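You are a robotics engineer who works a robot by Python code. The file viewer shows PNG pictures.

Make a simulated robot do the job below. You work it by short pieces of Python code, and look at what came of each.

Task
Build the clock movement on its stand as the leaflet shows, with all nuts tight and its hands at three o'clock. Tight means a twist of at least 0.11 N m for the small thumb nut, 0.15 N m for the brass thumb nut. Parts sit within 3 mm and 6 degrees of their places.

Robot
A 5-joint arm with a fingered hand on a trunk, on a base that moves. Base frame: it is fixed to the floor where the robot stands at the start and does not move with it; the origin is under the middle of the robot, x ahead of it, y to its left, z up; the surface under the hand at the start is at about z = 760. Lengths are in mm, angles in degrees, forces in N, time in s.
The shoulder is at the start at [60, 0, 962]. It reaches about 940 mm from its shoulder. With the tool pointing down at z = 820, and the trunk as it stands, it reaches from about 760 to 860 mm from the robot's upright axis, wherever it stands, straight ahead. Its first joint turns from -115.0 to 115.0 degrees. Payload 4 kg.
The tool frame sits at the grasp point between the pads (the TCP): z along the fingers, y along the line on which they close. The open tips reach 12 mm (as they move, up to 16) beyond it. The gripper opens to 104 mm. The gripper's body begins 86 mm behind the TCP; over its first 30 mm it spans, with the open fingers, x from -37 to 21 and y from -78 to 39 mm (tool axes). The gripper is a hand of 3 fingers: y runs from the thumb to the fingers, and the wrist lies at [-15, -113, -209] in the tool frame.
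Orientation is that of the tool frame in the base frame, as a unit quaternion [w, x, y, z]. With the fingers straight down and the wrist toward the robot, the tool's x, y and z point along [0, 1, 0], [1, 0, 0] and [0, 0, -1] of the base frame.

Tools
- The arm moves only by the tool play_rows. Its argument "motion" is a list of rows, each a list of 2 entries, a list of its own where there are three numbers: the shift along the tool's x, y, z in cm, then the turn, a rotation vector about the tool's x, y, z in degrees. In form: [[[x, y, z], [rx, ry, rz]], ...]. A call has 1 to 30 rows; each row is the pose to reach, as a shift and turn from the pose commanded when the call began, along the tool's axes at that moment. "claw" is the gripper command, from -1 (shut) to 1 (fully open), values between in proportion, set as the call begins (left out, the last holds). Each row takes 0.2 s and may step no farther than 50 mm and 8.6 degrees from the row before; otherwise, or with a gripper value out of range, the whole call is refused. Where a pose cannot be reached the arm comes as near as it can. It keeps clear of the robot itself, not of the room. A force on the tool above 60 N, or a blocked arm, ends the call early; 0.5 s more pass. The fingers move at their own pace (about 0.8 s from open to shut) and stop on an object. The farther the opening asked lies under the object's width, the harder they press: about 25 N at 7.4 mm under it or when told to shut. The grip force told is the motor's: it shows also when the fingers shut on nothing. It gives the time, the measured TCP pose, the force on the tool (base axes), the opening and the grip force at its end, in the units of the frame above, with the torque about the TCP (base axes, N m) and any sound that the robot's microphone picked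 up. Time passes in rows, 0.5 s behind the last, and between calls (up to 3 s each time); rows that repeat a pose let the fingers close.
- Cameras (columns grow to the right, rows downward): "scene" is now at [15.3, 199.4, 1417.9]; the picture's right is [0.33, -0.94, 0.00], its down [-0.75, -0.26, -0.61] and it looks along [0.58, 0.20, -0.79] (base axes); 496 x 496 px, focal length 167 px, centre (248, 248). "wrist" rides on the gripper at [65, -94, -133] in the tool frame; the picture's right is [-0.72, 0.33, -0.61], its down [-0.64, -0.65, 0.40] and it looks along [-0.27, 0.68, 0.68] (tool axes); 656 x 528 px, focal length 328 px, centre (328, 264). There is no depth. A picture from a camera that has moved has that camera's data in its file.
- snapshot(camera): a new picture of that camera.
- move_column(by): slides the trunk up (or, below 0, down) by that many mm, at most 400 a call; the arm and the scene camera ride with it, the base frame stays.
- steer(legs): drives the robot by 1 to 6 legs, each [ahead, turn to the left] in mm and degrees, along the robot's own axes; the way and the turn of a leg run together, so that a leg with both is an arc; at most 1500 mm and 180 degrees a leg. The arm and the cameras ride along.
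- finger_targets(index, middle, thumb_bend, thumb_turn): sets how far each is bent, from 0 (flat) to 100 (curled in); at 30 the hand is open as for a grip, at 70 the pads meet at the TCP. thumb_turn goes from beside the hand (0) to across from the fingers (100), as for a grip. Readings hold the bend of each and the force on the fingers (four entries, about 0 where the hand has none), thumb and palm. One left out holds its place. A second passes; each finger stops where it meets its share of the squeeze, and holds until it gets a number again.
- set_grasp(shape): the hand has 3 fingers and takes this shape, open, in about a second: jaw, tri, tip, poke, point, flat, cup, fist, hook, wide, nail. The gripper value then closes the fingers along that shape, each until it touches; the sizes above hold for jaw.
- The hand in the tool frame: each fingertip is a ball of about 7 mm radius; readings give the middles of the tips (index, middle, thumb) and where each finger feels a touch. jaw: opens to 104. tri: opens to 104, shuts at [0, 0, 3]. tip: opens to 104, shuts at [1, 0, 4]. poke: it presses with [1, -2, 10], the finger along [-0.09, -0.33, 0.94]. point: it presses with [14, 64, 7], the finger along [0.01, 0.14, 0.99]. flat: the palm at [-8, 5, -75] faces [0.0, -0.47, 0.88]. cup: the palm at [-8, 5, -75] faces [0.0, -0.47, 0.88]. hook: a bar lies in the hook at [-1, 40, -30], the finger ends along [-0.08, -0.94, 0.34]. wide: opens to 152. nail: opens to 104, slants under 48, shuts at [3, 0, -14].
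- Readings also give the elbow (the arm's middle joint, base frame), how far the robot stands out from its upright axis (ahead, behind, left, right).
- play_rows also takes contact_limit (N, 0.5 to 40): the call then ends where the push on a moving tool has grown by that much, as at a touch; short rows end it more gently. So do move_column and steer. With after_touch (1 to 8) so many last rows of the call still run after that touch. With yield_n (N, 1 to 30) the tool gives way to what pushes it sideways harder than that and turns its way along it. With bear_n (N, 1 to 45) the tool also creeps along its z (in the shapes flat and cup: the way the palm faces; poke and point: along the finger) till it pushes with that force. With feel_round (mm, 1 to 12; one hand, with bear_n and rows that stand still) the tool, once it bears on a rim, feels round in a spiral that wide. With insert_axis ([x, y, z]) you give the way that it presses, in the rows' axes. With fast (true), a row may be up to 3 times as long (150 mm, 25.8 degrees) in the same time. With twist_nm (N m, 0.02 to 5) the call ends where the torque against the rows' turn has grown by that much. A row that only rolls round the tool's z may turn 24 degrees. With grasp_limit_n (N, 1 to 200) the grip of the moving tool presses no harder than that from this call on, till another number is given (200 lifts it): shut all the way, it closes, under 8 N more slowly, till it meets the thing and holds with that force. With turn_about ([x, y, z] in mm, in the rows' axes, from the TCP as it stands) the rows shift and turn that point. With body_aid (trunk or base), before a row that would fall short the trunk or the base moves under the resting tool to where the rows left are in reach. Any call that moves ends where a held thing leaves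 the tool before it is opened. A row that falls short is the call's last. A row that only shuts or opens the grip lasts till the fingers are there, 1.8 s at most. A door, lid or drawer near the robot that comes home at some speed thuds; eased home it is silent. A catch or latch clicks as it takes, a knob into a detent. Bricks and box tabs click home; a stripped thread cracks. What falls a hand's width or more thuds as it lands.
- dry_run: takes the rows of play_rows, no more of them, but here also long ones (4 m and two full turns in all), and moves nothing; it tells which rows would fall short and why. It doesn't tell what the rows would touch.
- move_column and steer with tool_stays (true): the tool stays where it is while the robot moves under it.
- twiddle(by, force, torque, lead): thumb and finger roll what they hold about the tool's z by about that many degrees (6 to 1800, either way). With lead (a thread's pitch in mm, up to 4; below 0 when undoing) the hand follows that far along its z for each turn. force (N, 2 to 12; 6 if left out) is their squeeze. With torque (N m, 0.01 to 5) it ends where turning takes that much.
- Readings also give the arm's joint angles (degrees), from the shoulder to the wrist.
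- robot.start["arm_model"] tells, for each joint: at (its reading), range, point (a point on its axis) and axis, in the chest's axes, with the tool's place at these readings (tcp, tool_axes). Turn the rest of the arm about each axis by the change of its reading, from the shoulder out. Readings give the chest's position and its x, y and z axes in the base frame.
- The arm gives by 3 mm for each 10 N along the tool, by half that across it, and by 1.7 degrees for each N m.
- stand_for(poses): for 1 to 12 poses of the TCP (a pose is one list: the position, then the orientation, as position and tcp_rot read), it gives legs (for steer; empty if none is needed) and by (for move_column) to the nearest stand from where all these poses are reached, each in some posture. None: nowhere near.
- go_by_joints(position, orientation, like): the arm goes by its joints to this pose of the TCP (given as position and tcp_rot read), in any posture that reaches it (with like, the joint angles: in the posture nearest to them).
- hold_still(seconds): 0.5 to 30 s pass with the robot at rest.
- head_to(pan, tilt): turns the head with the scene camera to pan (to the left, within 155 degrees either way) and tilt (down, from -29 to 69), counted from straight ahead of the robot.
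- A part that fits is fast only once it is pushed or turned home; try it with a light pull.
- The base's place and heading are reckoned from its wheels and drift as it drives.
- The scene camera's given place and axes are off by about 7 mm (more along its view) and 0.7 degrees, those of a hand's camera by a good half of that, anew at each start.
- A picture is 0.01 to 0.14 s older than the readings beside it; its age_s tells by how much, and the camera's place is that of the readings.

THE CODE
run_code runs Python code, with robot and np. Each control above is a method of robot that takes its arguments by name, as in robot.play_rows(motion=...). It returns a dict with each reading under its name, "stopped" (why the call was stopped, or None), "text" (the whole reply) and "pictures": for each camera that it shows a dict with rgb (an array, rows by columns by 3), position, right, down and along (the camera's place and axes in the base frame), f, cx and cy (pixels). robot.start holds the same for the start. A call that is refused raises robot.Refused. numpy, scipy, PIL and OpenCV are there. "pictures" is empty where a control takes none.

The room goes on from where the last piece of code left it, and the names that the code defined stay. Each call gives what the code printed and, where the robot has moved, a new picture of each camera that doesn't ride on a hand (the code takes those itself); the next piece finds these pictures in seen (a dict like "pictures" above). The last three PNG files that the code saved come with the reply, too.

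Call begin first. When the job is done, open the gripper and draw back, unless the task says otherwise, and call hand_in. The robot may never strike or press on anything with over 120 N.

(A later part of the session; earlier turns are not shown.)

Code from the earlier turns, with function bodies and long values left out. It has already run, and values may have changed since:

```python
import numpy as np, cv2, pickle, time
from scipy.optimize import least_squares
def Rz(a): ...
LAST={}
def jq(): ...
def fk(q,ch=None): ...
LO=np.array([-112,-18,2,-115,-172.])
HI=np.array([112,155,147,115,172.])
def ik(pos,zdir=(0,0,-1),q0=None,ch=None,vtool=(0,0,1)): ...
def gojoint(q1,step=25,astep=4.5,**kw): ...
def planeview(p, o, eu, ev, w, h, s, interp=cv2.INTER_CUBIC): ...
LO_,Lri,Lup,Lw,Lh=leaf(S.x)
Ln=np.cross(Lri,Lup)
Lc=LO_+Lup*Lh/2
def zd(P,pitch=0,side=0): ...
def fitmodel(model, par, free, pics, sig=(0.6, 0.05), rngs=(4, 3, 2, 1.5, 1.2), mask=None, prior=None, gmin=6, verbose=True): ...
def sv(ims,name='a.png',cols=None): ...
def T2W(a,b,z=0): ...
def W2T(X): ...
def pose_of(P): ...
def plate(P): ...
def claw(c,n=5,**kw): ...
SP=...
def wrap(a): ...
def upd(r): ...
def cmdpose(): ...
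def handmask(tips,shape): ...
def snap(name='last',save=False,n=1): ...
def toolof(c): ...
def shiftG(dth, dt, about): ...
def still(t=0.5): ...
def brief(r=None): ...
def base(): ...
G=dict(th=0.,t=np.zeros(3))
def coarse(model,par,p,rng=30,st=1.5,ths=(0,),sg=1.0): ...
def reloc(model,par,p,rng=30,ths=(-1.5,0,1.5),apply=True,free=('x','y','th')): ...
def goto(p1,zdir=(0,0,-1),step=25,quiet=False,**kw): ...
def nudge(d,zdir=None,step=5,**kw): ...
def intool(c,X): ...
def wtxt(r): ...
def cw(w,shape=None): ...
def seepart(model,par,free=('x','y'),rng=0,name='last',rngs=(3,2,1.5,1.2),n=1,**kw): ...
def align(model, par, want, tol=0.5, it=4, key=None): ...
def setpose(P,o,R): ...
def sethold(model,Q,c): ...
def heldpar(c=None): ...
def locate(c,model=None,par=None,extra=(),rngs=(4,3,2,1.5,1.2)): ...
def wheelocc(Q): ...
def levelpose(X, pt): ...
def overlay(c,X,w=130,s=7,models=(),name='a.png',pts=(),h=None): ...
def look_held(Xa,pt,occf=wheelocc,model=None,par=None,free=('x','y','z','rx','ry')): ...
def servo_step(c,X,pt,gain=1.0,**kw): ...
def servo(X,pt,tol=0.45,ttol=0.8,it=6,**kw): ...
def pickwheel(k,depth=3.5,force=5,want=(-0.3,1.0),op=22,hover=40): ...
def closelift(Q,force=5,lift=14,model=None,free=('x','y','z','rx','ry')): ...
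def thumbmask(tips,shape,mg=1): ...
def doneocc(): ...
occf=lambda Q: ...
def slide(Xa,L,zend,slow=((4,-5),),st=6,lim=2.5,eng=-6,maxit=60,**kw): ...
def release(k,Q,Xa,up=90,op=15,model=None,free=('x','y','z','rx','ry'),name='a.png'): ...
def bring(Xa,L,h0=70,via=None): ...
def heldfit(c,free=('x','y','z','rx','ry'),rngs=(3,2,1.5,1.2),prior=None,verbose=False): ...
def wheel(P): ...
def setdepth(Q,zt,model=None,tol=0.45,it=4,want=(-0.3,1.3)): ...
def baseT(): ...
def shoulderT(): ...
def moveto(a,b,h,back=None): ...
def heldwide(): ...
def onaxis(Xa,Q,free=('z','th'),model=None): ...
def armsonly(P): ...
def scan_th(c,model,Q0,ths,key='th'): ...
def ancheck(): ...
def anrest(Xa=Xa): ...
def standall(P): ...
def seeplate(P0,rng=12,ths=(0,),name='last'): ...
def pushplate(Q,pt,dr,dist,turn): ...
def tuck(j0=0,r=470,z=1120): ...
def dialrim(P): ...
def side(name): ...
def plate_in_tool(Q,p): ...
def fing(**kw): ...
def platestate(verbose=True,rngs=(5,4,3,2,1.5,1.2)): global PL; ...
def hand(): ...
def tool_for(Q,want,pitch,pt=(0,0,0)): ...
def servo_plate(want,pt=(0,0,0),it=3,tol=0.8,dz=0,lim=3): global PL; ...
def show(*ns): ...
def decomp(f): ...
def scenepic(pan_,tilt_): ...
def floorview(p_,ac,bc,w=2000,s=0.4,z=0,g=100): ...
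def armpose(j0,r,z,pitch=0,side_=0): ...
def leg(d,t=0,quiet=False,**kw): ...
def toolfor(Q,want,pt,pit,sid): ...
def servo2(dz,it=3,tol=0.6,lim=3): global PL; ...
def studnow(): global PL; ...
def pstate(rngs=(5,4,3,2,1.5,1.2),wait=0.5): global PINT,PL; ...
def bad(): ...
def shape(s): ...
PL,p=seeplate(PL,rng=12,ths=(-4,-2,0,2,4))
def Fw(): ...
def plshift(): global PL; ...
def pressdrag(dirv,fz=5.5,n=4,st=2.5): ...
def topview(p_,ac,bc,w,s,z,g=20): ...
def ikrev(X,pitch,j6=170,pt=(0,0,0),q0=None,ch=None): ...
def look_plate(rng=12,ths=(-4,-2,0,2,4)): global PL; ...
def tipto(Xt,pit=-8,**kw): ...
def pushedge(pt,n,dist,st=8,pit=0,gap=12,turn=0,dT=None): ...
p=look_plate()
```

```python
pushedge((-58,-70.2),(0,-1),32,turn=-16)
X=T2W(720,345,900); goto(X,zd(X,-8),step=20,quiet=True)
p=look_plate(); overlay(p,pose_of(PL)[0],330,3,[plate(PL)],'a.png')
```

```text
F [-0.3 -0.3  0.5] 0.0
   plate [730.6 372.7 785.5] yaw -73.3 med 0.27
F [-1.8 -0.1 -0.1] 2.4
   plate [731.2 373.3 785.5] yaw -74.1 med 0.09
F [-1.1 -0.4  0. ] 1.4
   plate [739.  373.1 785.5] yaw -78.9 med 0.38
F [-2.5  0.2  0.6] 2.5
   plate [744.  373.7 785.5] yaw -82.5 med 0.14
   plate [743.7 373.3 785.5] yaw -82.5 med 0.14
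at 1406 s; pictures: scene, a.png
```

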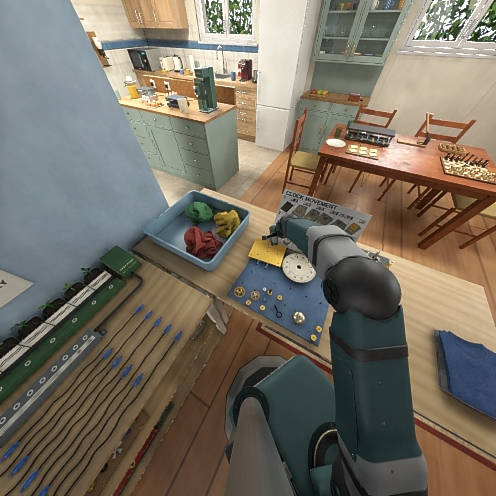

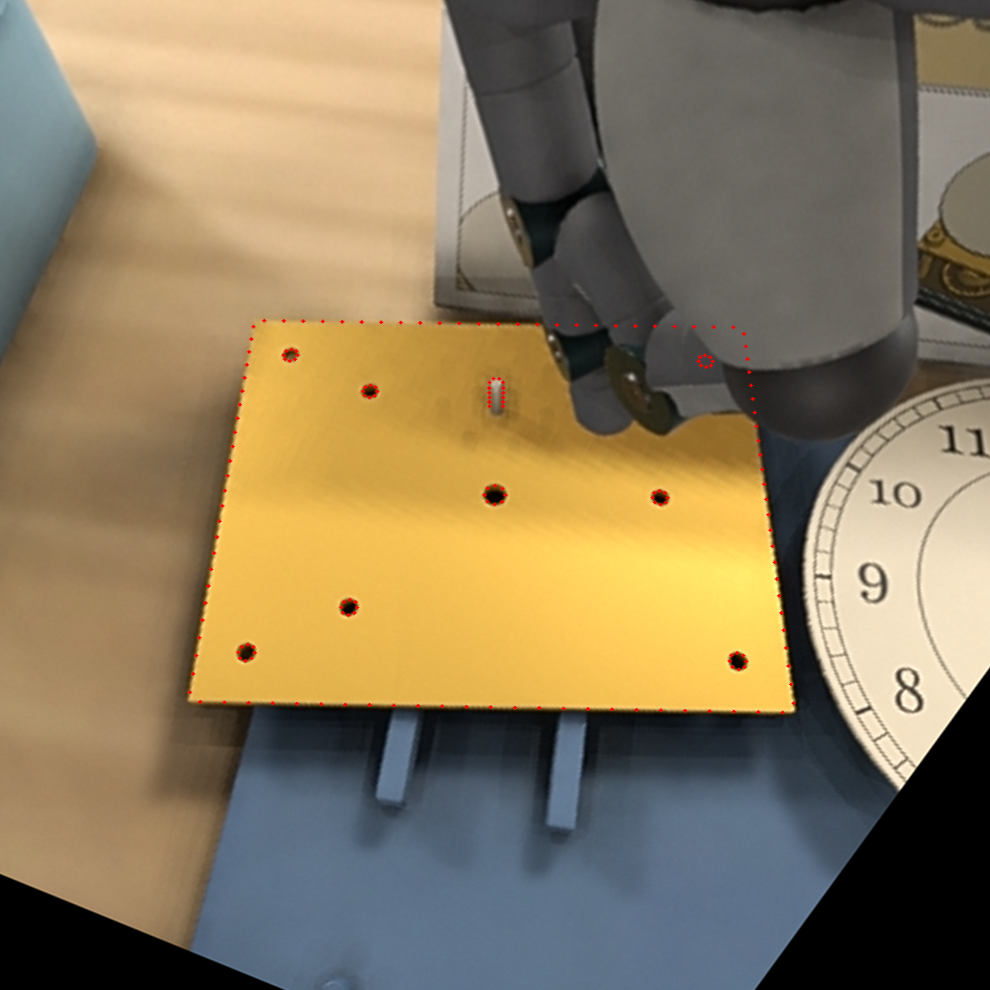

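```python
p1=snap('r_a',n=2)
X=T2W(700,470,880); goto(X,zd(X,5),step=20,quiet=True); still(); p2=snap('r_b',n=2)
X=T2W(760,420,930); goto(X,zd(X,-5),step=20,quiet=True); still(); p3=snap('r_c',n=2)
sv([topview(p1,690,365,130,5,781.5,10),topview(p1,820,400,130,5,760,10),topview(p2,820,400,130,5,760,10),topview(p3,820,400,130,5,760,10)],'a.png',2)
print(W2T(p1['position']),W2T(p2['position']),W2T(p3['position']))
print(W2T(Lc),W2T(Ln),W2T(Lri))
```

```text
[ 619.73  354.9  1042.43] [ 579.29  445.38 1004.45] [ 654.98  420.37 1069.2 ]
[907.58 204.6  892.74] [-0.87 -0.01  0.49] [ 0.01 -1.    0.  ]
at 1410 s; pictures: scene, a.png
```

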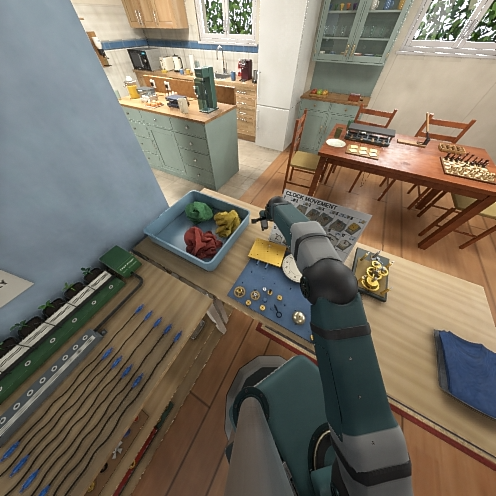

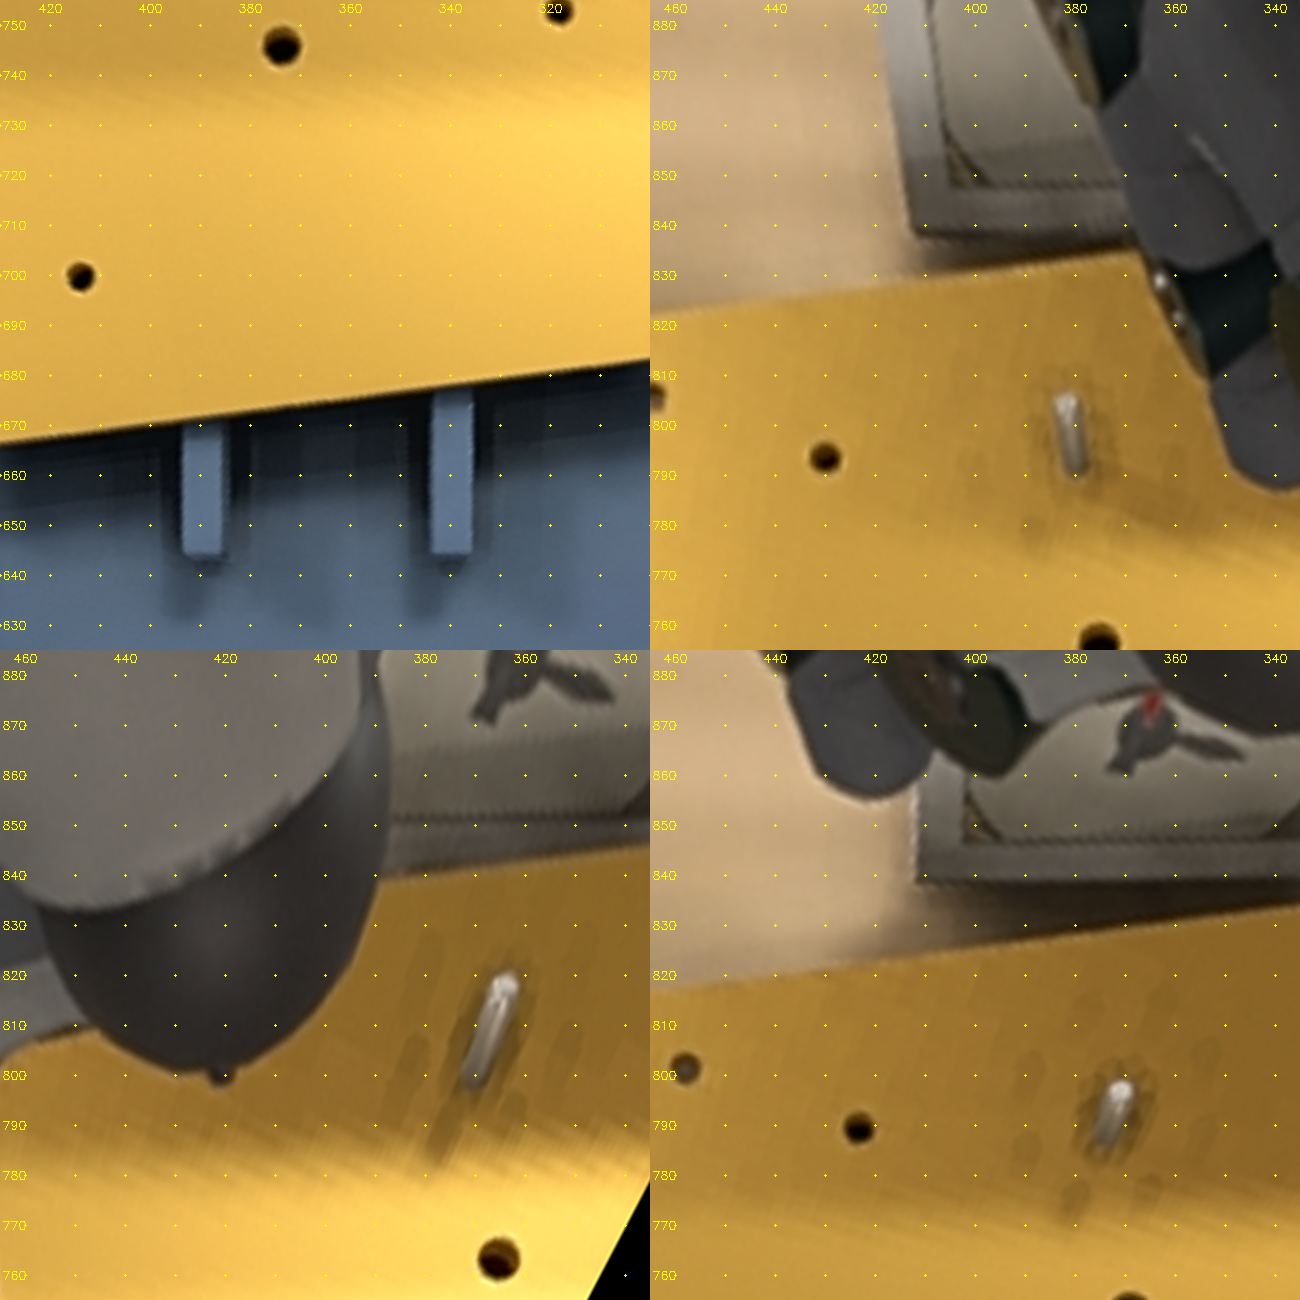

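```python
pushedge((-40,-70.2),(0,-1),17,st=6,dT=(1,0.3))
X=T2W(730,350,900); goto(X,zd(X,-8),step=20,quiet=True)
p=look_plate(); overlay(p,pose_of(PL)[0],330,3,[plate(PL)],'a.png')
```

```text
F [-0.9  0.   0.1] 1.1
   plate [751.8 373.2 785.5] yaw -87.7 med 0.16
F [-0.1 -0.1  0.1] 0.0
   plate [751.9 373.6 785.5] yaw -87.7 med 0.15
F [-2.6  0.5  1.7] 3.6
   plate [756.9 372.9 785.5] yaw -90.9 med 0.12
   plate [757.5 372.9 785.5] yaw -91.2 med 0.16
at 1426 s; pictures: scene, a.png
```

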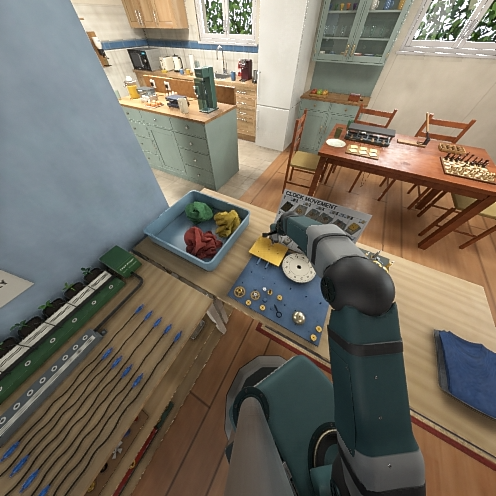

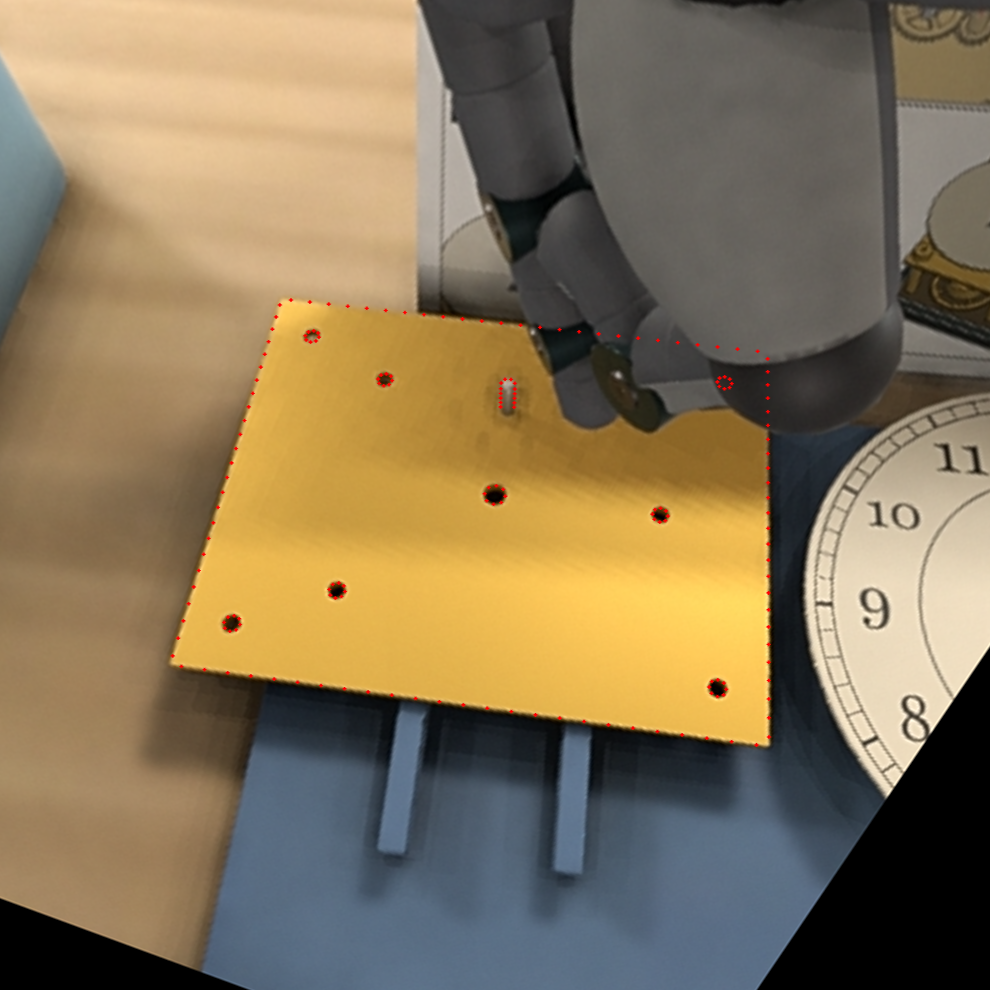

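```python
tuck(-20)
shape('jaw'); still(0.8); shape('jaw'); claw(1,3); hand()
B=baseT(); tgt=np.array([-62,135]); d=tgt-B[:2]; hd=wrap(np.degrees(np.arctan2(d[1],d[0]))+180)
leg(0,wrap(hd-B[2])); leg(-np.linalg.norm(tgt-baseT()[:2])); leg(0,wrap(18-baseT()[2]))
upd(robot.head_to(pan=-5,tilt=45))
X=T2W(700,345,930); q,e=ik(X,zd(X,0),q0=[0,45,70,20,0]); print(q,e); gojoint(armpose(q[0],560,1050)); gojoint(q); still(); p=snap()
Q=reloc(plate,PL,p,rng=40,ths=(-3,-1.5,0,1.5,3)); print(fitmodel.med,shoulderT(),baseT())
overlay(p,pose_of(PL)[0],330,3,[plate(PL)],'a.png')
```

```text
w 97.6 gf 0.1 ff [0.1, 0.0, 0.0] tips [[5.6, 56.8, 2.6], [-10.2, 58.9, 4.4], [-0.1, -59.2, 2.1]] touch None F [0.28, -0.08, 0.21] M [0.04, -0.01, 0.03]
leg 0 -8.4 -> [119.6 -14.5 -39.2] moved 2.5 -8.4 dt 1.4 None
leg -235.2 0 -> [-52.4 128.7 -39. ] moved 223.8 0.2 dt 2.3 None
leg 0 57.0 -> [-53.  129.4  17.6] moved 0.9 56.6 dt 3.1 None
[ 3.44 49.93 69.67 23.41  0.01] 0.012156984246065608
n 171 med 0.26 x=543.87(0.06) y=648.19(0.07) th=-67.55(0.05)
shift [-0.74 -2.57  0.  ] -0.17
0.2577318201011933 [   1.21  149.78 1091.89] [-54.42 129.26  17.45]
at 1454 s; pictures: scene, a.png
```

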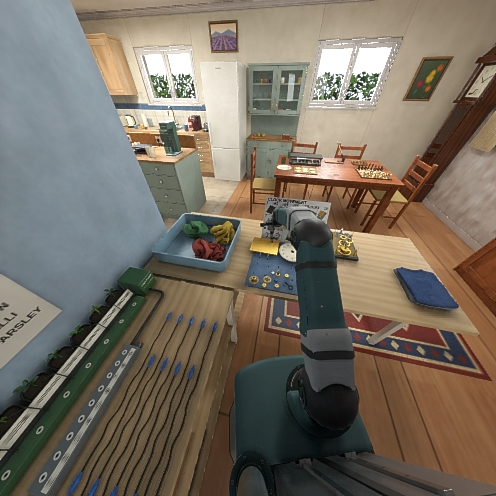

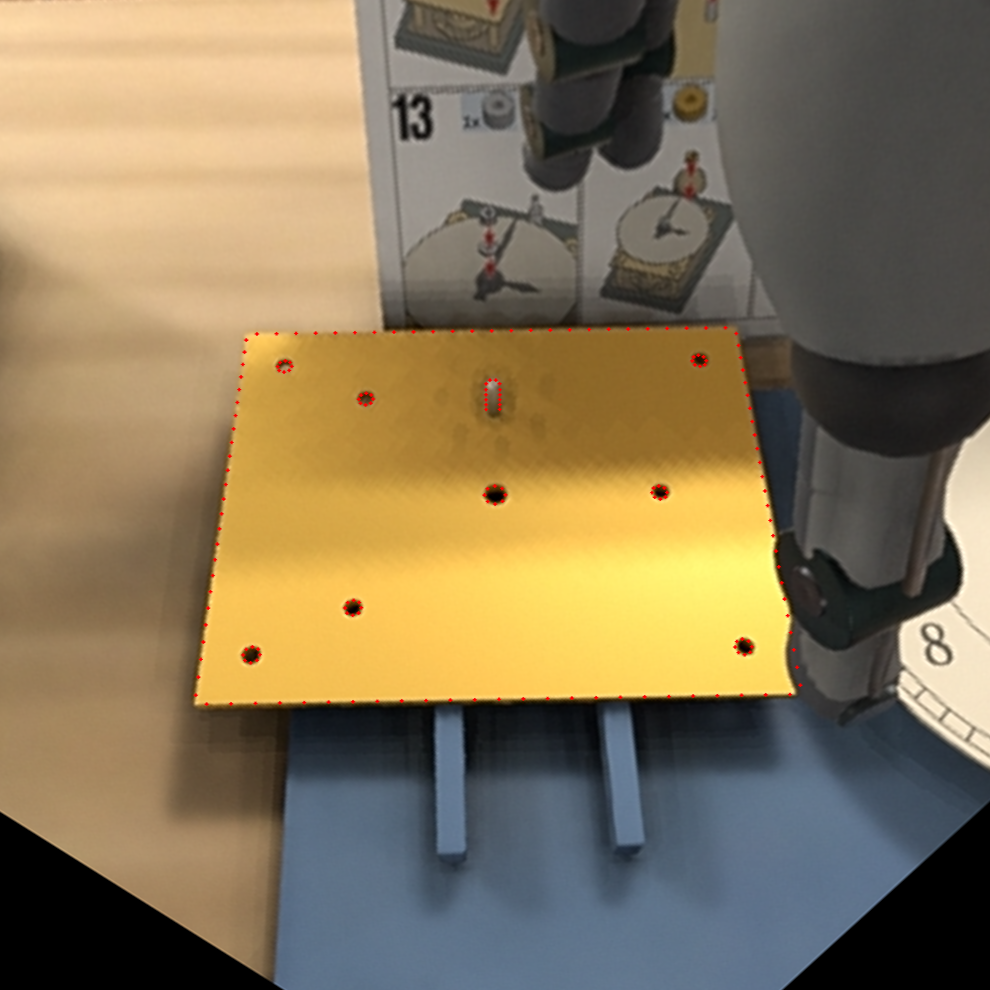

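```python
gojoint(armpose(0,560,1050)); tuck(-39)
gojoint([-39,-14,125,-111,52]); upd(robot.head_to(pan=4,tilt=0))
def side2(name,xs=(10,-8)):
    r=still(0.7); P,R=fk(jq())
    ps=[robot.snapshot(camera='scene')['pictures']['scene'] for i in range(4)]
    p=dict(ps[0]); p['rgb']=np.mean([a['rgb'] for a in ps],0).astype(np.uint8)
    Rg=Rz(G['th']); p.update(position=Rg@p['position']+G['t'],right=Rg@p['right'],down=Rg@p['down'],along=Rg@p['along'])
    out=[]
    for x in xs:
        im=planeview(p,P+R@[x,30,-39],R[:,1],R[:,2],90,120,4.0).copy()
        for yy in range(-10,75,10):
            for zz in range(-90,20,10): cv2.circle(im,(int((yy+15)*4),int((zz+90)*4)),1,(255,255,0),-1)
        for f_ in r['fingertips']: cv2.circle(im,(int((f_[1]+15)*4),int((f_[2]+90)*4)),2,(255,0,0),-1)
        cv2.putText(im,name+' x=%d'%x,(3,14),0,0.5,(255,255,0)); out.append(im)
    print(name,r['bend'],r['fingertips'],'cam',R.T@(p['position']-P)); return out
ims=[]
for b_,t_ in ((55,60),(45,75),(36,100)):
    fing(index=b_,middle=b_,thumb_bend=t_); still(2); ims+=side2('f%d'%b_)
still(2); hand()
sv([ims[i] for i in (0,2,4,1,3,5)],'a.png',3)
```

```text
{'index': 55, 'middle': 55, 'thumb_bend': 60} -> [38.0, 55.0, 55.0, 98.0] ff [0.0, 0.0, 0.0, 0.0, 0.1, 0.0] gf 0.2 tips [[6.8, 44.8, 7.1], [-11.2, 27.2, 4.1], [6.8, -21.7, 2.7]] touch None F [-0.2, -0.6, -0.1] None
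f55 [38.0, 55.0, 56.0, 98.0] [[6.3, 42.9, 7.3], [-11.2, 27.2, 4.1], [6.8, -21.7, 2.7]] cam [236.21  67.71  26.09]
{'index': 45, 'middle': 45, 'thumb_bend': 75} -> [32.0, 45.0, 76.0, 99.0] ff [0.0, 0.0, 0.0, 0.0, 0.0, 0.0] gf 0.1 tips [[7.1, 54.6, 4.4], [-11.4, 39.8, 4.3], [7.9, 0.9, -0.6]] touch None F [0.5, -0.6, -0.3] None
f45 [45.0, 45.0, 76.0, 99.0] [[6.0, 39.6, 3.3], [-11.4, 39.8, 4.3], [7.9, 0.9, -0.6]] cam [236.21  67.71  26.09]
{'index': 36, 'middle': 36, 'thumb_bend': 100} -> [35.0, 36.0, 100.0, 73.0] ff [0.0, 0.0, 0.0, 0.0, 0.0, 0.0] gf 0.0 tips [[6.6, 51.5, 4.1], [-11.0, 51.9, 4.4], [10.0, 33.7, -31.1]] touch None F [0.2, -0.5, -0.2] None
f36 [36.0, 36.0, 100.0, 82.0] [[5.4, 50.4, 4.5], [-11.0, 51.9, 4.4], [4.2, 24.6, -15.5]] cam [236.28  67.77  26.05]
w 17.0 gf 0.1 ff [0.1, 0.0, 0.0] tips [[5.4, 50.4, 4.5], [-11.0, 51.9, 4.4], [4.2, 24.6, -15.5]] touch None F [-0.06, 0.02, -0.02] M [0.0, 0.0, -0.02]
at 1489 s; pictures: scene, a.png
```

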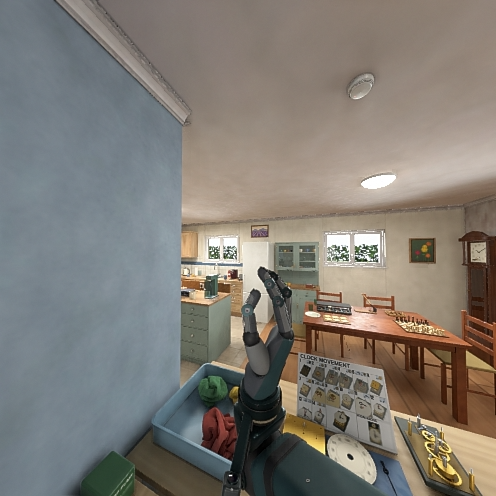

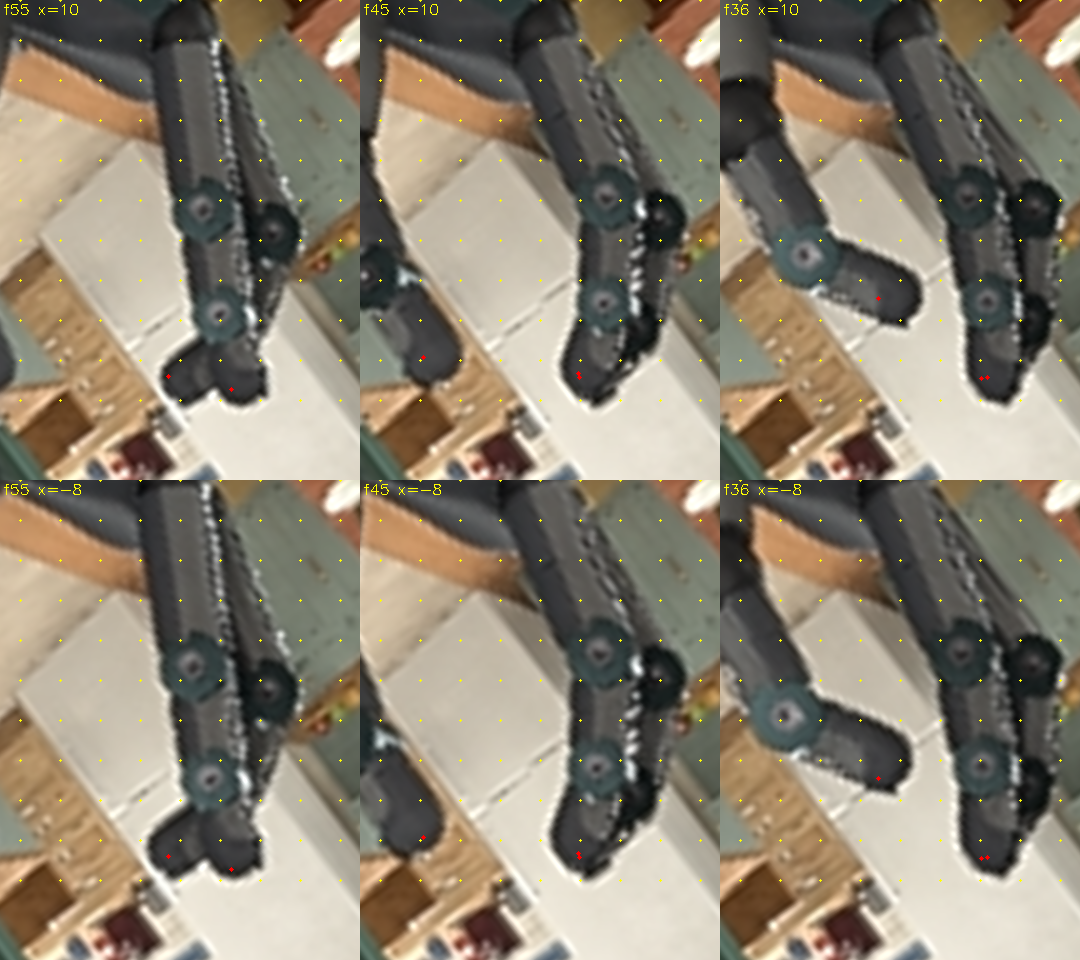

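```python
fing(index=10,middle=10); still(1)
for tb,tt in ((100,100),(100,85),(100,70),(100,55),(100,40),(100,25),(85,40),(85,55),(85,70)):
    upd(robot.finger_targets(thumb_bend=tb,thumb_turn=tt)); a=LAST['fingertips'][2]; still(2.0); b_=LAST['fingertips'][2]; still(1.5)
    print(tb,tt,LAST['bend'],a,b_,LAST['fingertips'][2],LAST['fingertips'][:2],LAST['finger forces'])
```

```text
{'index': 10, 'middle': 10} -> [14.0, 13.0, 100.0, 83.0] ff [0.0, 0.1, 0.1, 0.1, 0.0, 0.0] gf 0.1 tips [[8.5, 81.0, -9.5], [-10.6, 87.4, -6.1], [4.2, 24.6, -15.5]] touch None F [0.5, 0.0, 1.2] None
100 100 [9.0, 10.0, 100.0, 24.0] [15.8, 23.7, -13.5] [32.2, 31.3, -26.0] [33.3, 37.8, -41.9] [[10.6, 85.4, -11.7], [-11.5, 92.1, -6.9]] [0.1, 0.0, 0.1, 0.0, 0.1, 0.1]
100 85 [9.0, 10.0, 100.0, 20.0] [35.1, 38.2, -44.1] [36.3, 39.5, -43.5] [34.8, 40.0, -44.1] [[10.6, 85.4, -11.7], [-11.5, 92.1, -6.9]] [0.0, 0.0, 0.0, 0.0, 0.0, 0.0]
100 70 [9.0, 10.0, 99.0, 22.0] [35.8, 38.8, -44.0] [34.7, 38.6, -43.0] [33.9, 38.5, -43.1] [[10.6, 85.4, -11.7], [-11.5, 92.1, -6.9]] [0.0, 0.1, 0.1, 0.0, 0.0, 0.0]
100 55 [9.0, 10.0, 100.0, 22.0] [34.8, 39.7, -42.7] [34.9, 39.4, -43.6] [34.9, 39.4, -43.6] [[10.6, 85.4, -11.7], [-11.5, 92.1, -6.9]] [0.1, 0.0, 0.0, 0.0, 0.0, 0.0]
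100 40 [9.0, 10.0, 99.0, 22.0] [34.9, 39.4, -43.6] [34.9, 39.4, -43.6] [34.9, 39.4, -43.6] [[10.6, 85.4, -11.7], [-11.5, 92.1, -6.9]] [0.1, 0.1, 0.0, 0.0, 0.1, 0.1]
100 25 [9.0, 10.0, 100.0, 16.0] [36.1, 40.2, -45.6] [36.1, 40.2, -45.6] [36.1, 40.2, -45.6] [[10.6, 85.4, -11.7], [-11.5, 92.1, -6.9]] [0.1, 0.0, 0.0, 0.0, 0.1, 0.0]
85 40 [9.0, 10.0, 83.0, 31.0] [54.0, 22.6, -27.8] [52.5, 21.9, -26.1] [52.5, 21.9, -26.1] [[10.6, 85.4, -11.7], [-11.5, 92.1, -6.9]] [0.0, 0.0, 0.0, 0.0, 0.0, 0.0]
85 55 [9.0, 10.0, 83.0, 31.0] [52.5, 21.9, -26.1] [52.5, 21.9, -26.1] [52.5, 21.9, -26.1] [[10.6, 85.4, -11.7], [-11.5, 92.1, -6.9]] [0.0, 0.1, 0.1, 0.1, 0.1, 0.1]
85 70 [9.0, 10.0, 83.0, 31.0] [52.5, 21.9, -26.1] [52.5, 21.9, -26.1] [52.5, 21.9, -26.1] [[10.6, 85.4, -11.7], [-11.5, 92.1, -6.9]] [0.0, 0.0, 0.1, 0.1, 0.0, 0.0]
at 1532 s; pictures: scene
```

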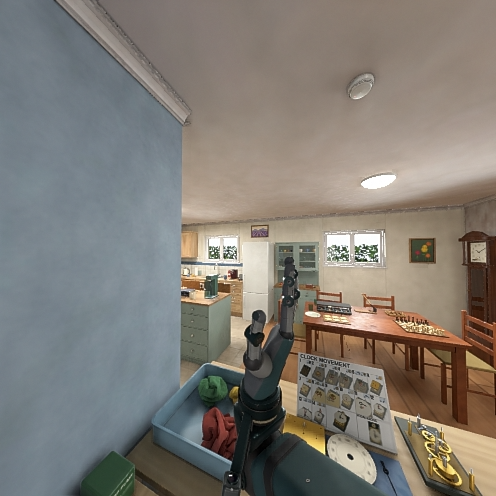

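```python
def tr(n=3,dt=1.2,**kw):
    r=upd(robot.finger_targets(**kw)); o=[(LAST['bend'][2:],LAST['fingertips'][2])]
    for i in range(n): still(dt); o.append((LAST['bend'][2:],LAST['fingertips'][2]))
    print(kw,o,LAST['fingertips'][:2]); return r
r=tr(thumb_turn=100); print(wtxt(r))
tr(thumb_bend=60,thumb_turn=100)
tr(thumb_bend=30,thumb_turn=100)
tr(thumb_bend=70)
tr(thumb_bend=85)
tr(thumb_bend=100)
tr(thumb_turn=80)
```

```text
{'thumb_turn': 100} [([83.0, 31.0], [52.5, 21.9, -26.1]), ([83.0, 31.0], [52.5, 21.9, -26.1]), ([83.0, 31.0], [52.5, 21.9, -26.1]), ([83.0, 31.0], [52.5, 21.9, -26.1])] [[10.6, 85.4, -11.7], [-11.5, 92.1, -6.9]]
['ft_force: [0.8, -0.6, 0.7]', 'mean force: [-0.3, -0.12, 0.11]', 'moment: [-0.06, 0.04, 0.0]', 'grip_width: 62.6', 'grip_force: 0.0', 'shape: fingers', 'bend: [9.0, 10.0, 83.0, 31.0]', 'finger forces: [0.0, 0.0, 0.1, 0.0, 0.0, 0.0]', 'fingertips: [[10.6, 85.4, -11.7], [-11.5, 92.1, -6.9], [52.5, 21.9, -26.1]]']
{'thumb_bend': 60, 'thumb_turn': 100} [([40.0, 28.0], [70.7, -15.4, -20.7]), ([39.0, 32.0], [68.2, -17.3, -17.7]), ([38.0, 35.0], [65.2, -21.1, -13.6]), ([35.0, 38.0], [61.7, -26.1, -12.1])] [[10.6, 85.4, -11.7], [-11.5, 92.1, -6.9]]
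{'thumb_bend': 30, 'thumb_turn': 100} [([30.0, 76.0], [32.8, -61.6, -2.8]), ([25.0, 99.0], [0.3, -59.9, 1.1]), ([25.0, 99.0], [0.3, -59.9, 1.1]), ([25.0, 99.0], [0.3, -59.9, 1.1])] [[10.6, 85.4, -11.7], [-11.5, 92.1, -6.9]]
{'thumb_bend': 70} [([80.0, 100.0], [-2.5, -19.1, 6.3]), ([33.0, 100.0], [-2.5, -19.1, 6.3]), ([78.0, 100.0], [-2.8, -21.2, 5.8]), ([78.0, 100.0], [-2.7, -22.2, 6.6])] [[10.6, 85.4, -11.7], [-11.5, 92.1, -6.9]]
{'thumb_bend': 85} [([87.0, 100.0], [2.6, 4.3, -0.2]), ([94.0, 79.0], [9.3, 10.9, -4.6]), ([89.0, 72.0], [14.5, 10.5, -4.6]), ([89.0, 66.0], [22.4, 6.9, -3.7])] [[10.6, 85.4, -11.7], [-11.5, 92.1, -6.9]]
{'thumb_bend': 100} [([100.0, 42.0], [25.0, 33.6, -31.3]), ([100.0, 16.0], [33.4, 38.0, -41.8]), ([100.0, 15.0], [35.1, 39.6, -45.6]), ([100.0, 19.0], [36.0, 39.3, -45.2])] [[10.6, 85.4, -11.7], [-11.5, 92.1, -6.9]]
{'thumb_turn': 80} [([100.0, 21.0], [36.7, 38.9, -44.4]), ([99.0, 23.0], [36.7, 38.9, -44.4]), ([100.0, 22.0], [34.6, 39.6, -44.4]), ([100.0, 22.0], [34.6, 39.6, -44.4])] [[10.6, 85.4, -11.7], [-11.5, 92.1, -6.9]]
at 1565 s; pictures: scene
```

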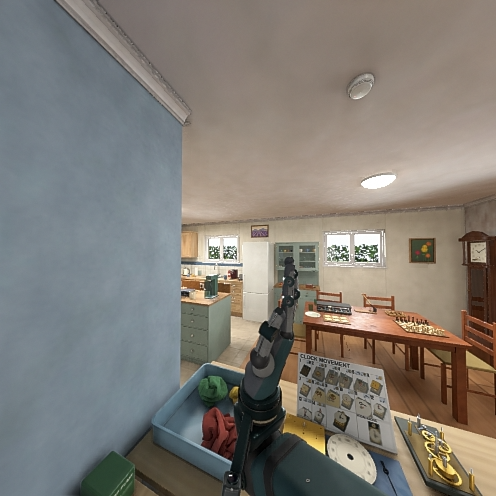

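```python
fing(thumb_bend=30,thumb_turn=100); still(1.5)
ims=[]
for sh,cs in (('flat',(1,0.3,-0.3,-1)),('cup',(0.3,-0.3,-1)),('hook',(0,-1)),('point',(1,)),('fist',(1,)),('jaw',(-0.92,))):
    shape(sh); still(1.0)
    for c_ in cs:
        claw(c_,5,grasp_limit_n=200); still(1.0); ims.append(side('%s %.1f'%(sh,c_)))
    if sh in('point','fist'): shape('flat'); still(1.0)
sv([cv2.resize(i,None,fx=0.75,fy=0.75,interpolation=cv2.INTER_AREA) for i in ims],'a.png',3)
```

```text
{'thumb_bend': 30, 'thumb_turn': 100} -> [9.0, 10.0, 32.0, 39.0] ff [0.1, 0.1, 0.0, 0.0, 0.0, 0.0] gf 0.0 tips [[10.6, 85.4, -11.7], [-11.5, 92.1, -6.9], [78.9, -38.2, -22.7]] touch None F [-0.4, -0.4, 0.0] None
flat 1.0 [1.0, 0.0, 70.0, 0.0] [[11.9, 93.5, -21.1], [-11.6, 106.0, -18.1], [40.1, 55.7, -46.7]]
flat 0.3 [1.0, 0.0, 70.0, 0.0] [[12.5, 95.2, -25.0], [-11.6, 106.0, -18.1], [40.1, 55.7, -46.7]]
flat -0.3 [1.0, 0.0, 70.0, 0.0] [[12.5, 95.2, -25.0], [-11.6, 106.0, -18.1], [40.1, 55.7, -46.7]]
flat -1.0 [1.0, 0.0, 70.0, 0.0] [[12.5, 95.2, -25.0], [-11.6, 106.0, -18.1], [40.1, 55.7, -46.7]]
cup 0.3 [7.0, 5.0, 79.0, 25.0] [[18.4, 88.3, -16.3], [-9.0, 98.9, -12.4], [53.2, 39.5, -34.8]]
cup -0.3 [17.0, 13.0, 79.0, 25.0] [[16.0, 78.6, -9.0], [-8.5, 87.1, -3.0], [53.2, 39.5, -34.8]]
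cup -1.0 [72.0, 66.0, 74.0, 18.0] [[7.6, 12.1, -5.4], [-10.6, 13.7, 1.9], [52.2, 42.0, -34.5]]
hook 0.0 [81.0, 78.0, 34.0, 14.0] [[6.8, 10.8, -33.0], [-11.4, 12.0, -28.2], [50.4, 48.0, -41.3]]
hook -1.0 [100.0, 100.0, 82.0, 13.0] [[7.5, -0.7, -64.5], [-9.6, -2.6, -68.0], [39.0, 52.4, -44.2]]
point 1.0 [28.0, 100.0, 99.0, 87.0] [[13.9, 63.0, 0.2], [-9.6, -6.9, -56.5], [18.3, 30.7, -27.2]]
fist 1.0 [100.0, 100.0, 84.0, 84.0] [[6.7, -5.1, -57.7], [-11.2, -7.0, -57.5], [19.6, 18.0, -18.4]]
jaw -0.9 [69.0, 68.0, 68.0, 100.0] [[6.5, 8.8, 4.1], [-11.7, 9.1, 3.6], [-1.1, -9.7, 2.7]]
at 1641 s; pictures: scene, a.png
```

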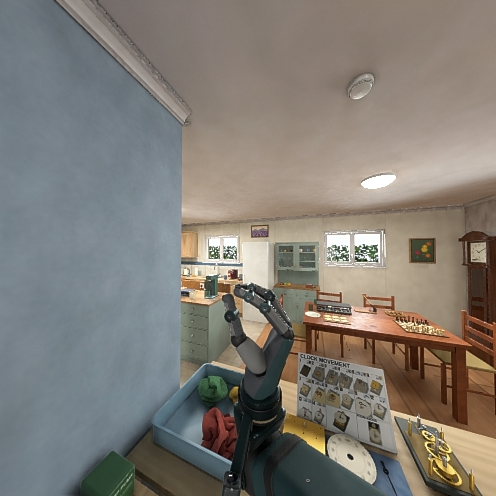

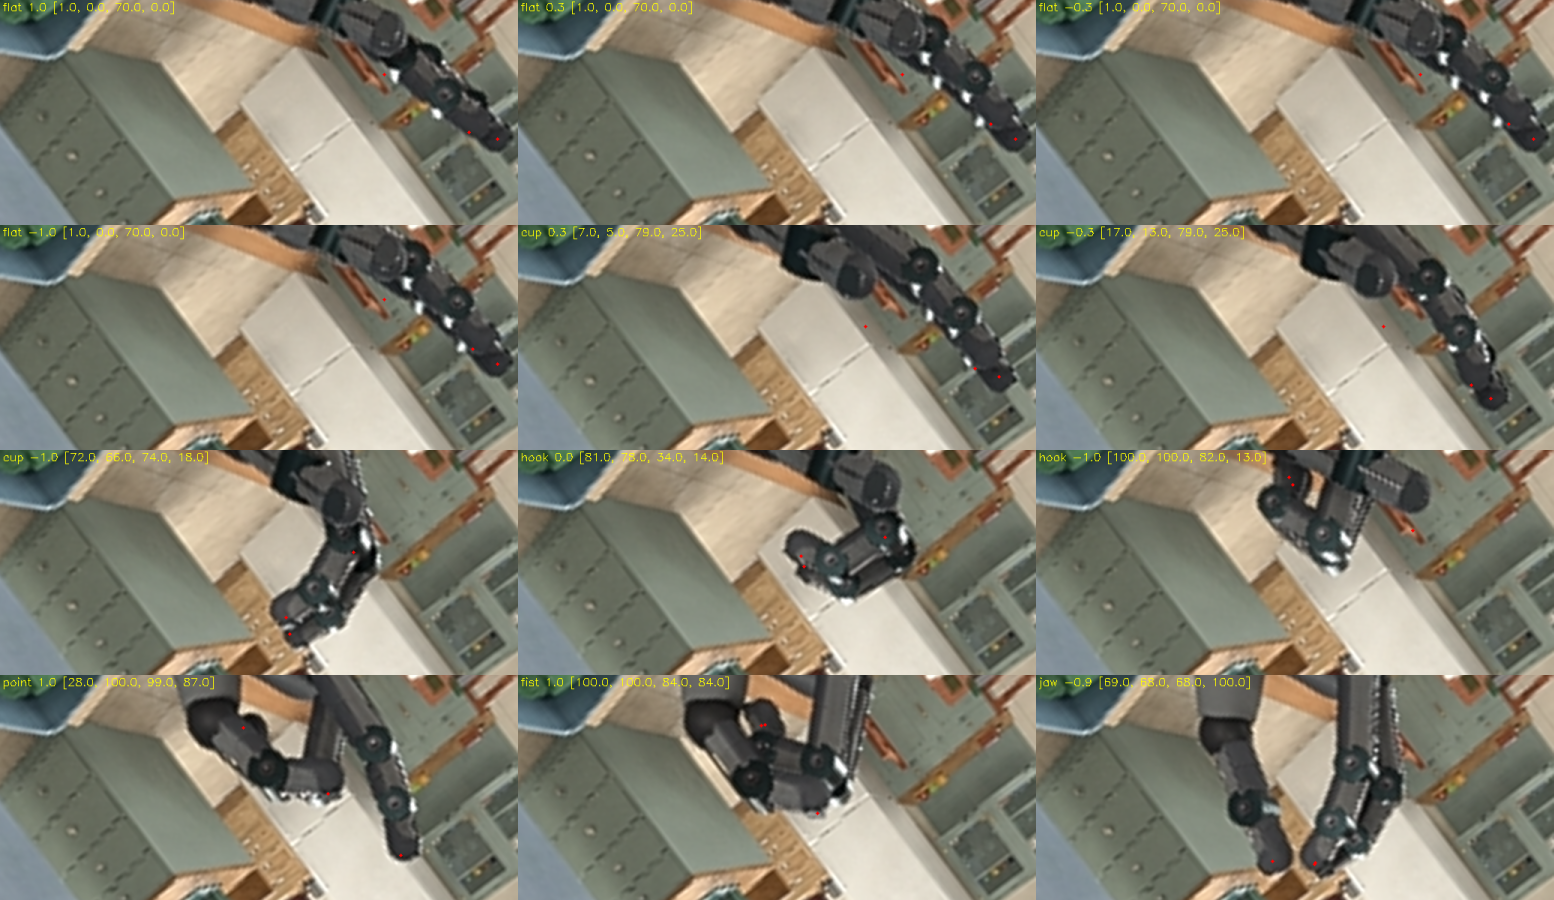

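```python
shape('flat'); still(1); shape('point'); still(2); hand()
ims=side2('point',xs=(14,-8))
fing(index=28,middle=95); still(2); ims+=side2('i28 m95',xs=(10,-8))
fing(index=36); still(2); ims+=side2('i36 m95',xs=(10,-8))
still(3); hand()
p=snap(); 
sv([ims[i] for i in (0,2,4,1,3,5)],'a.png',3)
overlay(p,toolof(p)[0]+toolof(p)[1]@[5,40,-20],130,6,name='b.png')
```

```text
w 0.2 gf 0.0 ff [0.0, 0.0, 0.1] tips [[13.8, 62.8, 0.1], [-9.9, -7.6, -56.2], [17.6, 30.9, -26.9]] touch None F [0.0, 0.11, -0.13] M [0.02, 0.02, -0.03]
point [29.0, 100.0, 98.0, 87.0] [[13.8, 62.8, 0.1], [-9.9, -7.6, -56.2], [17.6, 30.9, -26.9]] cam [236.28  67.77  26.05]
{'index': 28, 'middle': 95} -> [29.0, 95.0, 98.0, 87.0] ff [0.1, 0.0, 0.0, 0.0, 0.0, 0.0] gf 0.0 tips [[5.8, 60.7, 2.3], [-10.0, -12.0, -50.3], [17.6, 30.9, -26.9]] touch None F [-0.5, 0.0, 0.4] None
i28 m95 [28.0, 95.0, 98.0, 87.0] [[5.8, 60.7, 2.3], [-10.0, -12.0, -50.3], [17.6, 30.9, -26.9]] cam [236.28  67.77  26.05]
{'index': 36} -> [36.0, 95.0, 98.0, 87.0] ff [0.0, 0.0, 0.1, 0.0, 0.1, 0.1] gf 0.1 tips [[6.1, 52.0, 3.3], [-10.0, -12.0, -50.3], [17.6, 30.9, -26.9]] touch None F [-0.4, -0.6, -0.6] None
i36 m95 [36.0, 95.0, 98.0, 87.0] [[6.5, 51.0, 3.6], [-10.0, -12.0, -50.3], [17.6, 30.9, -26.9]] cam [236.28  67.77  26.05]
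w 23.8 gf 0.1 ff [0.0, 0.0, 0.0] tips [[6.5, 51.0, 3.6], [-10.0, -12.0, -50.3], [17.6, 30.9, -26.9]] touch None F [0.13, 0.04, 0.1] M [-0.01, 0.03, -0.01]
at 1656 s; pictures: scene, a.png, b.png
```

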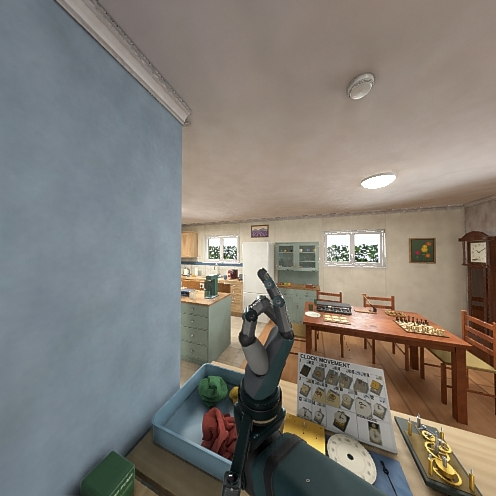

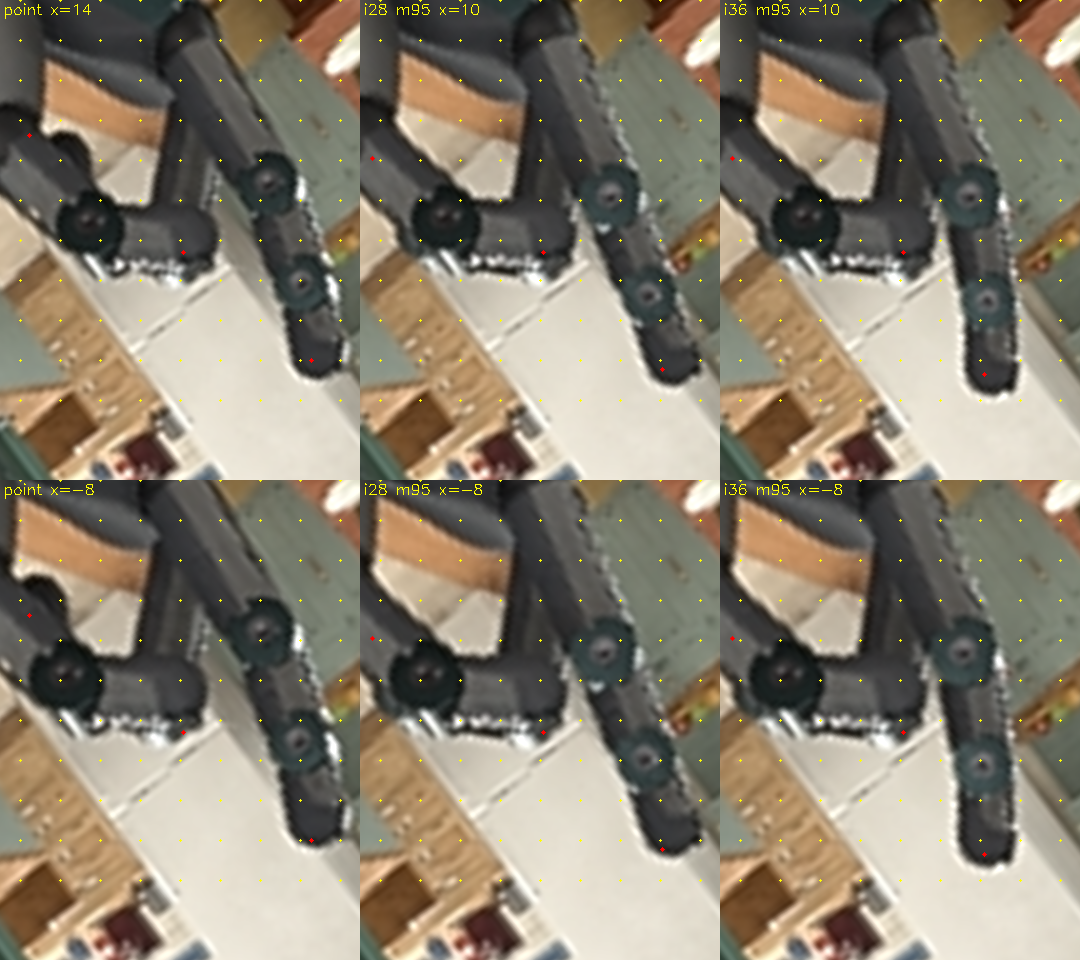

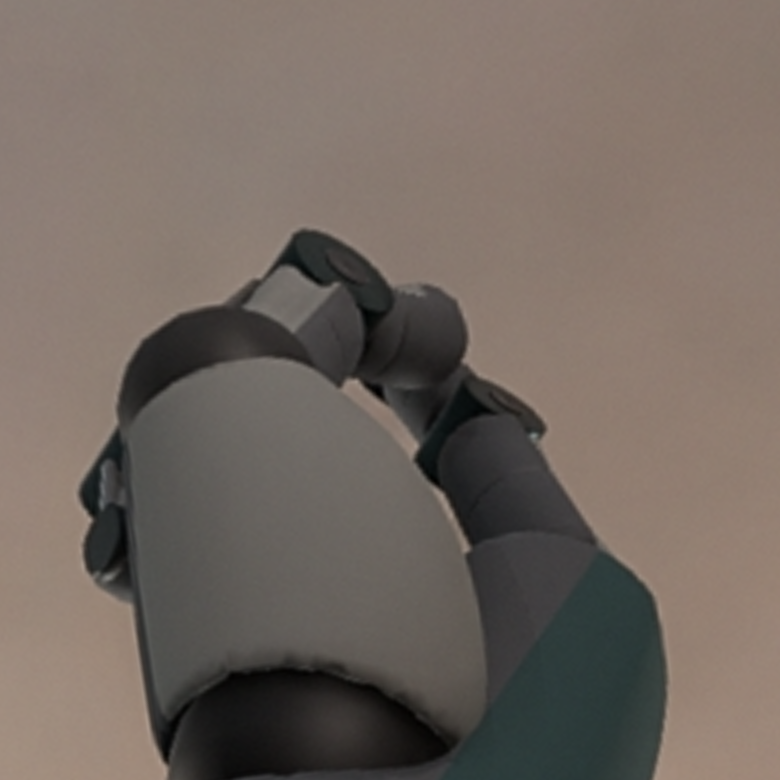

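```python
fing(index=21,middle=90); still(2)
r=still(0.7); P,R=fk(jq())
ps=[robot.snapshot(camera='scene')['pictures']['scene'] for i in range(4)]
p=dict(ps[0]); p['rgb']=np.mean([a['rgb'] for a in ps],0).astype(np.uint8)
Rg=Rz(G['th']); p.update(position=Rg@p['position']+G['t'],right=Rg@p['right'],down=Rg@p['down'],along=Rg@p['along'])
out=[]
for x in (8,-12):
    im=planeview(p,P+R@[x,-20,-99],R[:,1],R[:,2],240,260,3.2).copy()
    for yy in range(-140,101,20):
        for zz in range(-220,30,20): cv2.circle(im,(int((yy+140)*3.2),int((zz+230)*3.2)),1,(255,255,0),-1)
        cv2.putText(im,str(yy),(int((yy+140)*3.2)-10,12),0,0.4,(255,255,0))
    for zz in range(-220,30,20): cv2.putText(im,str(zz),(0,int((zz+230)*3.2)+4),0,0.4,(255,255,0))
    for f_ in r['fingertips']: cv2.circle(im,(int((f_[1]+140)*3.2),int((f_[2]+230)*3.2)),2,(255,0,0),-1)
    out.append(im)
sv(out,'a.png'); hand()
```

```text
{'index': 21, 'middle': 90} -> [22.0, 90.0, 98.0, 87.0] ff [0.1, 0.0, 0.0, 0.0, 0.1, 0.0] gf 0.0 tips [[7.5, 69.9, -2.6], [-9.9, -14.2, -39.6], [17.6, 30.9, -26.9]] touch None F [-0.1, -0.3, 0.2] None
w 32.5 gf 0.0 ff [0.0, 0.0, 0.0] tips [[7.5, 69.9, -2.6], [-9.9, -14.2, -39.6], [17.6, 30.9, -26.9]] touch None F [0.13, -0.06, -0.02] M [0.01, 0.0, 0.02]
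at 1660 s; pictures: scene, a.png
```

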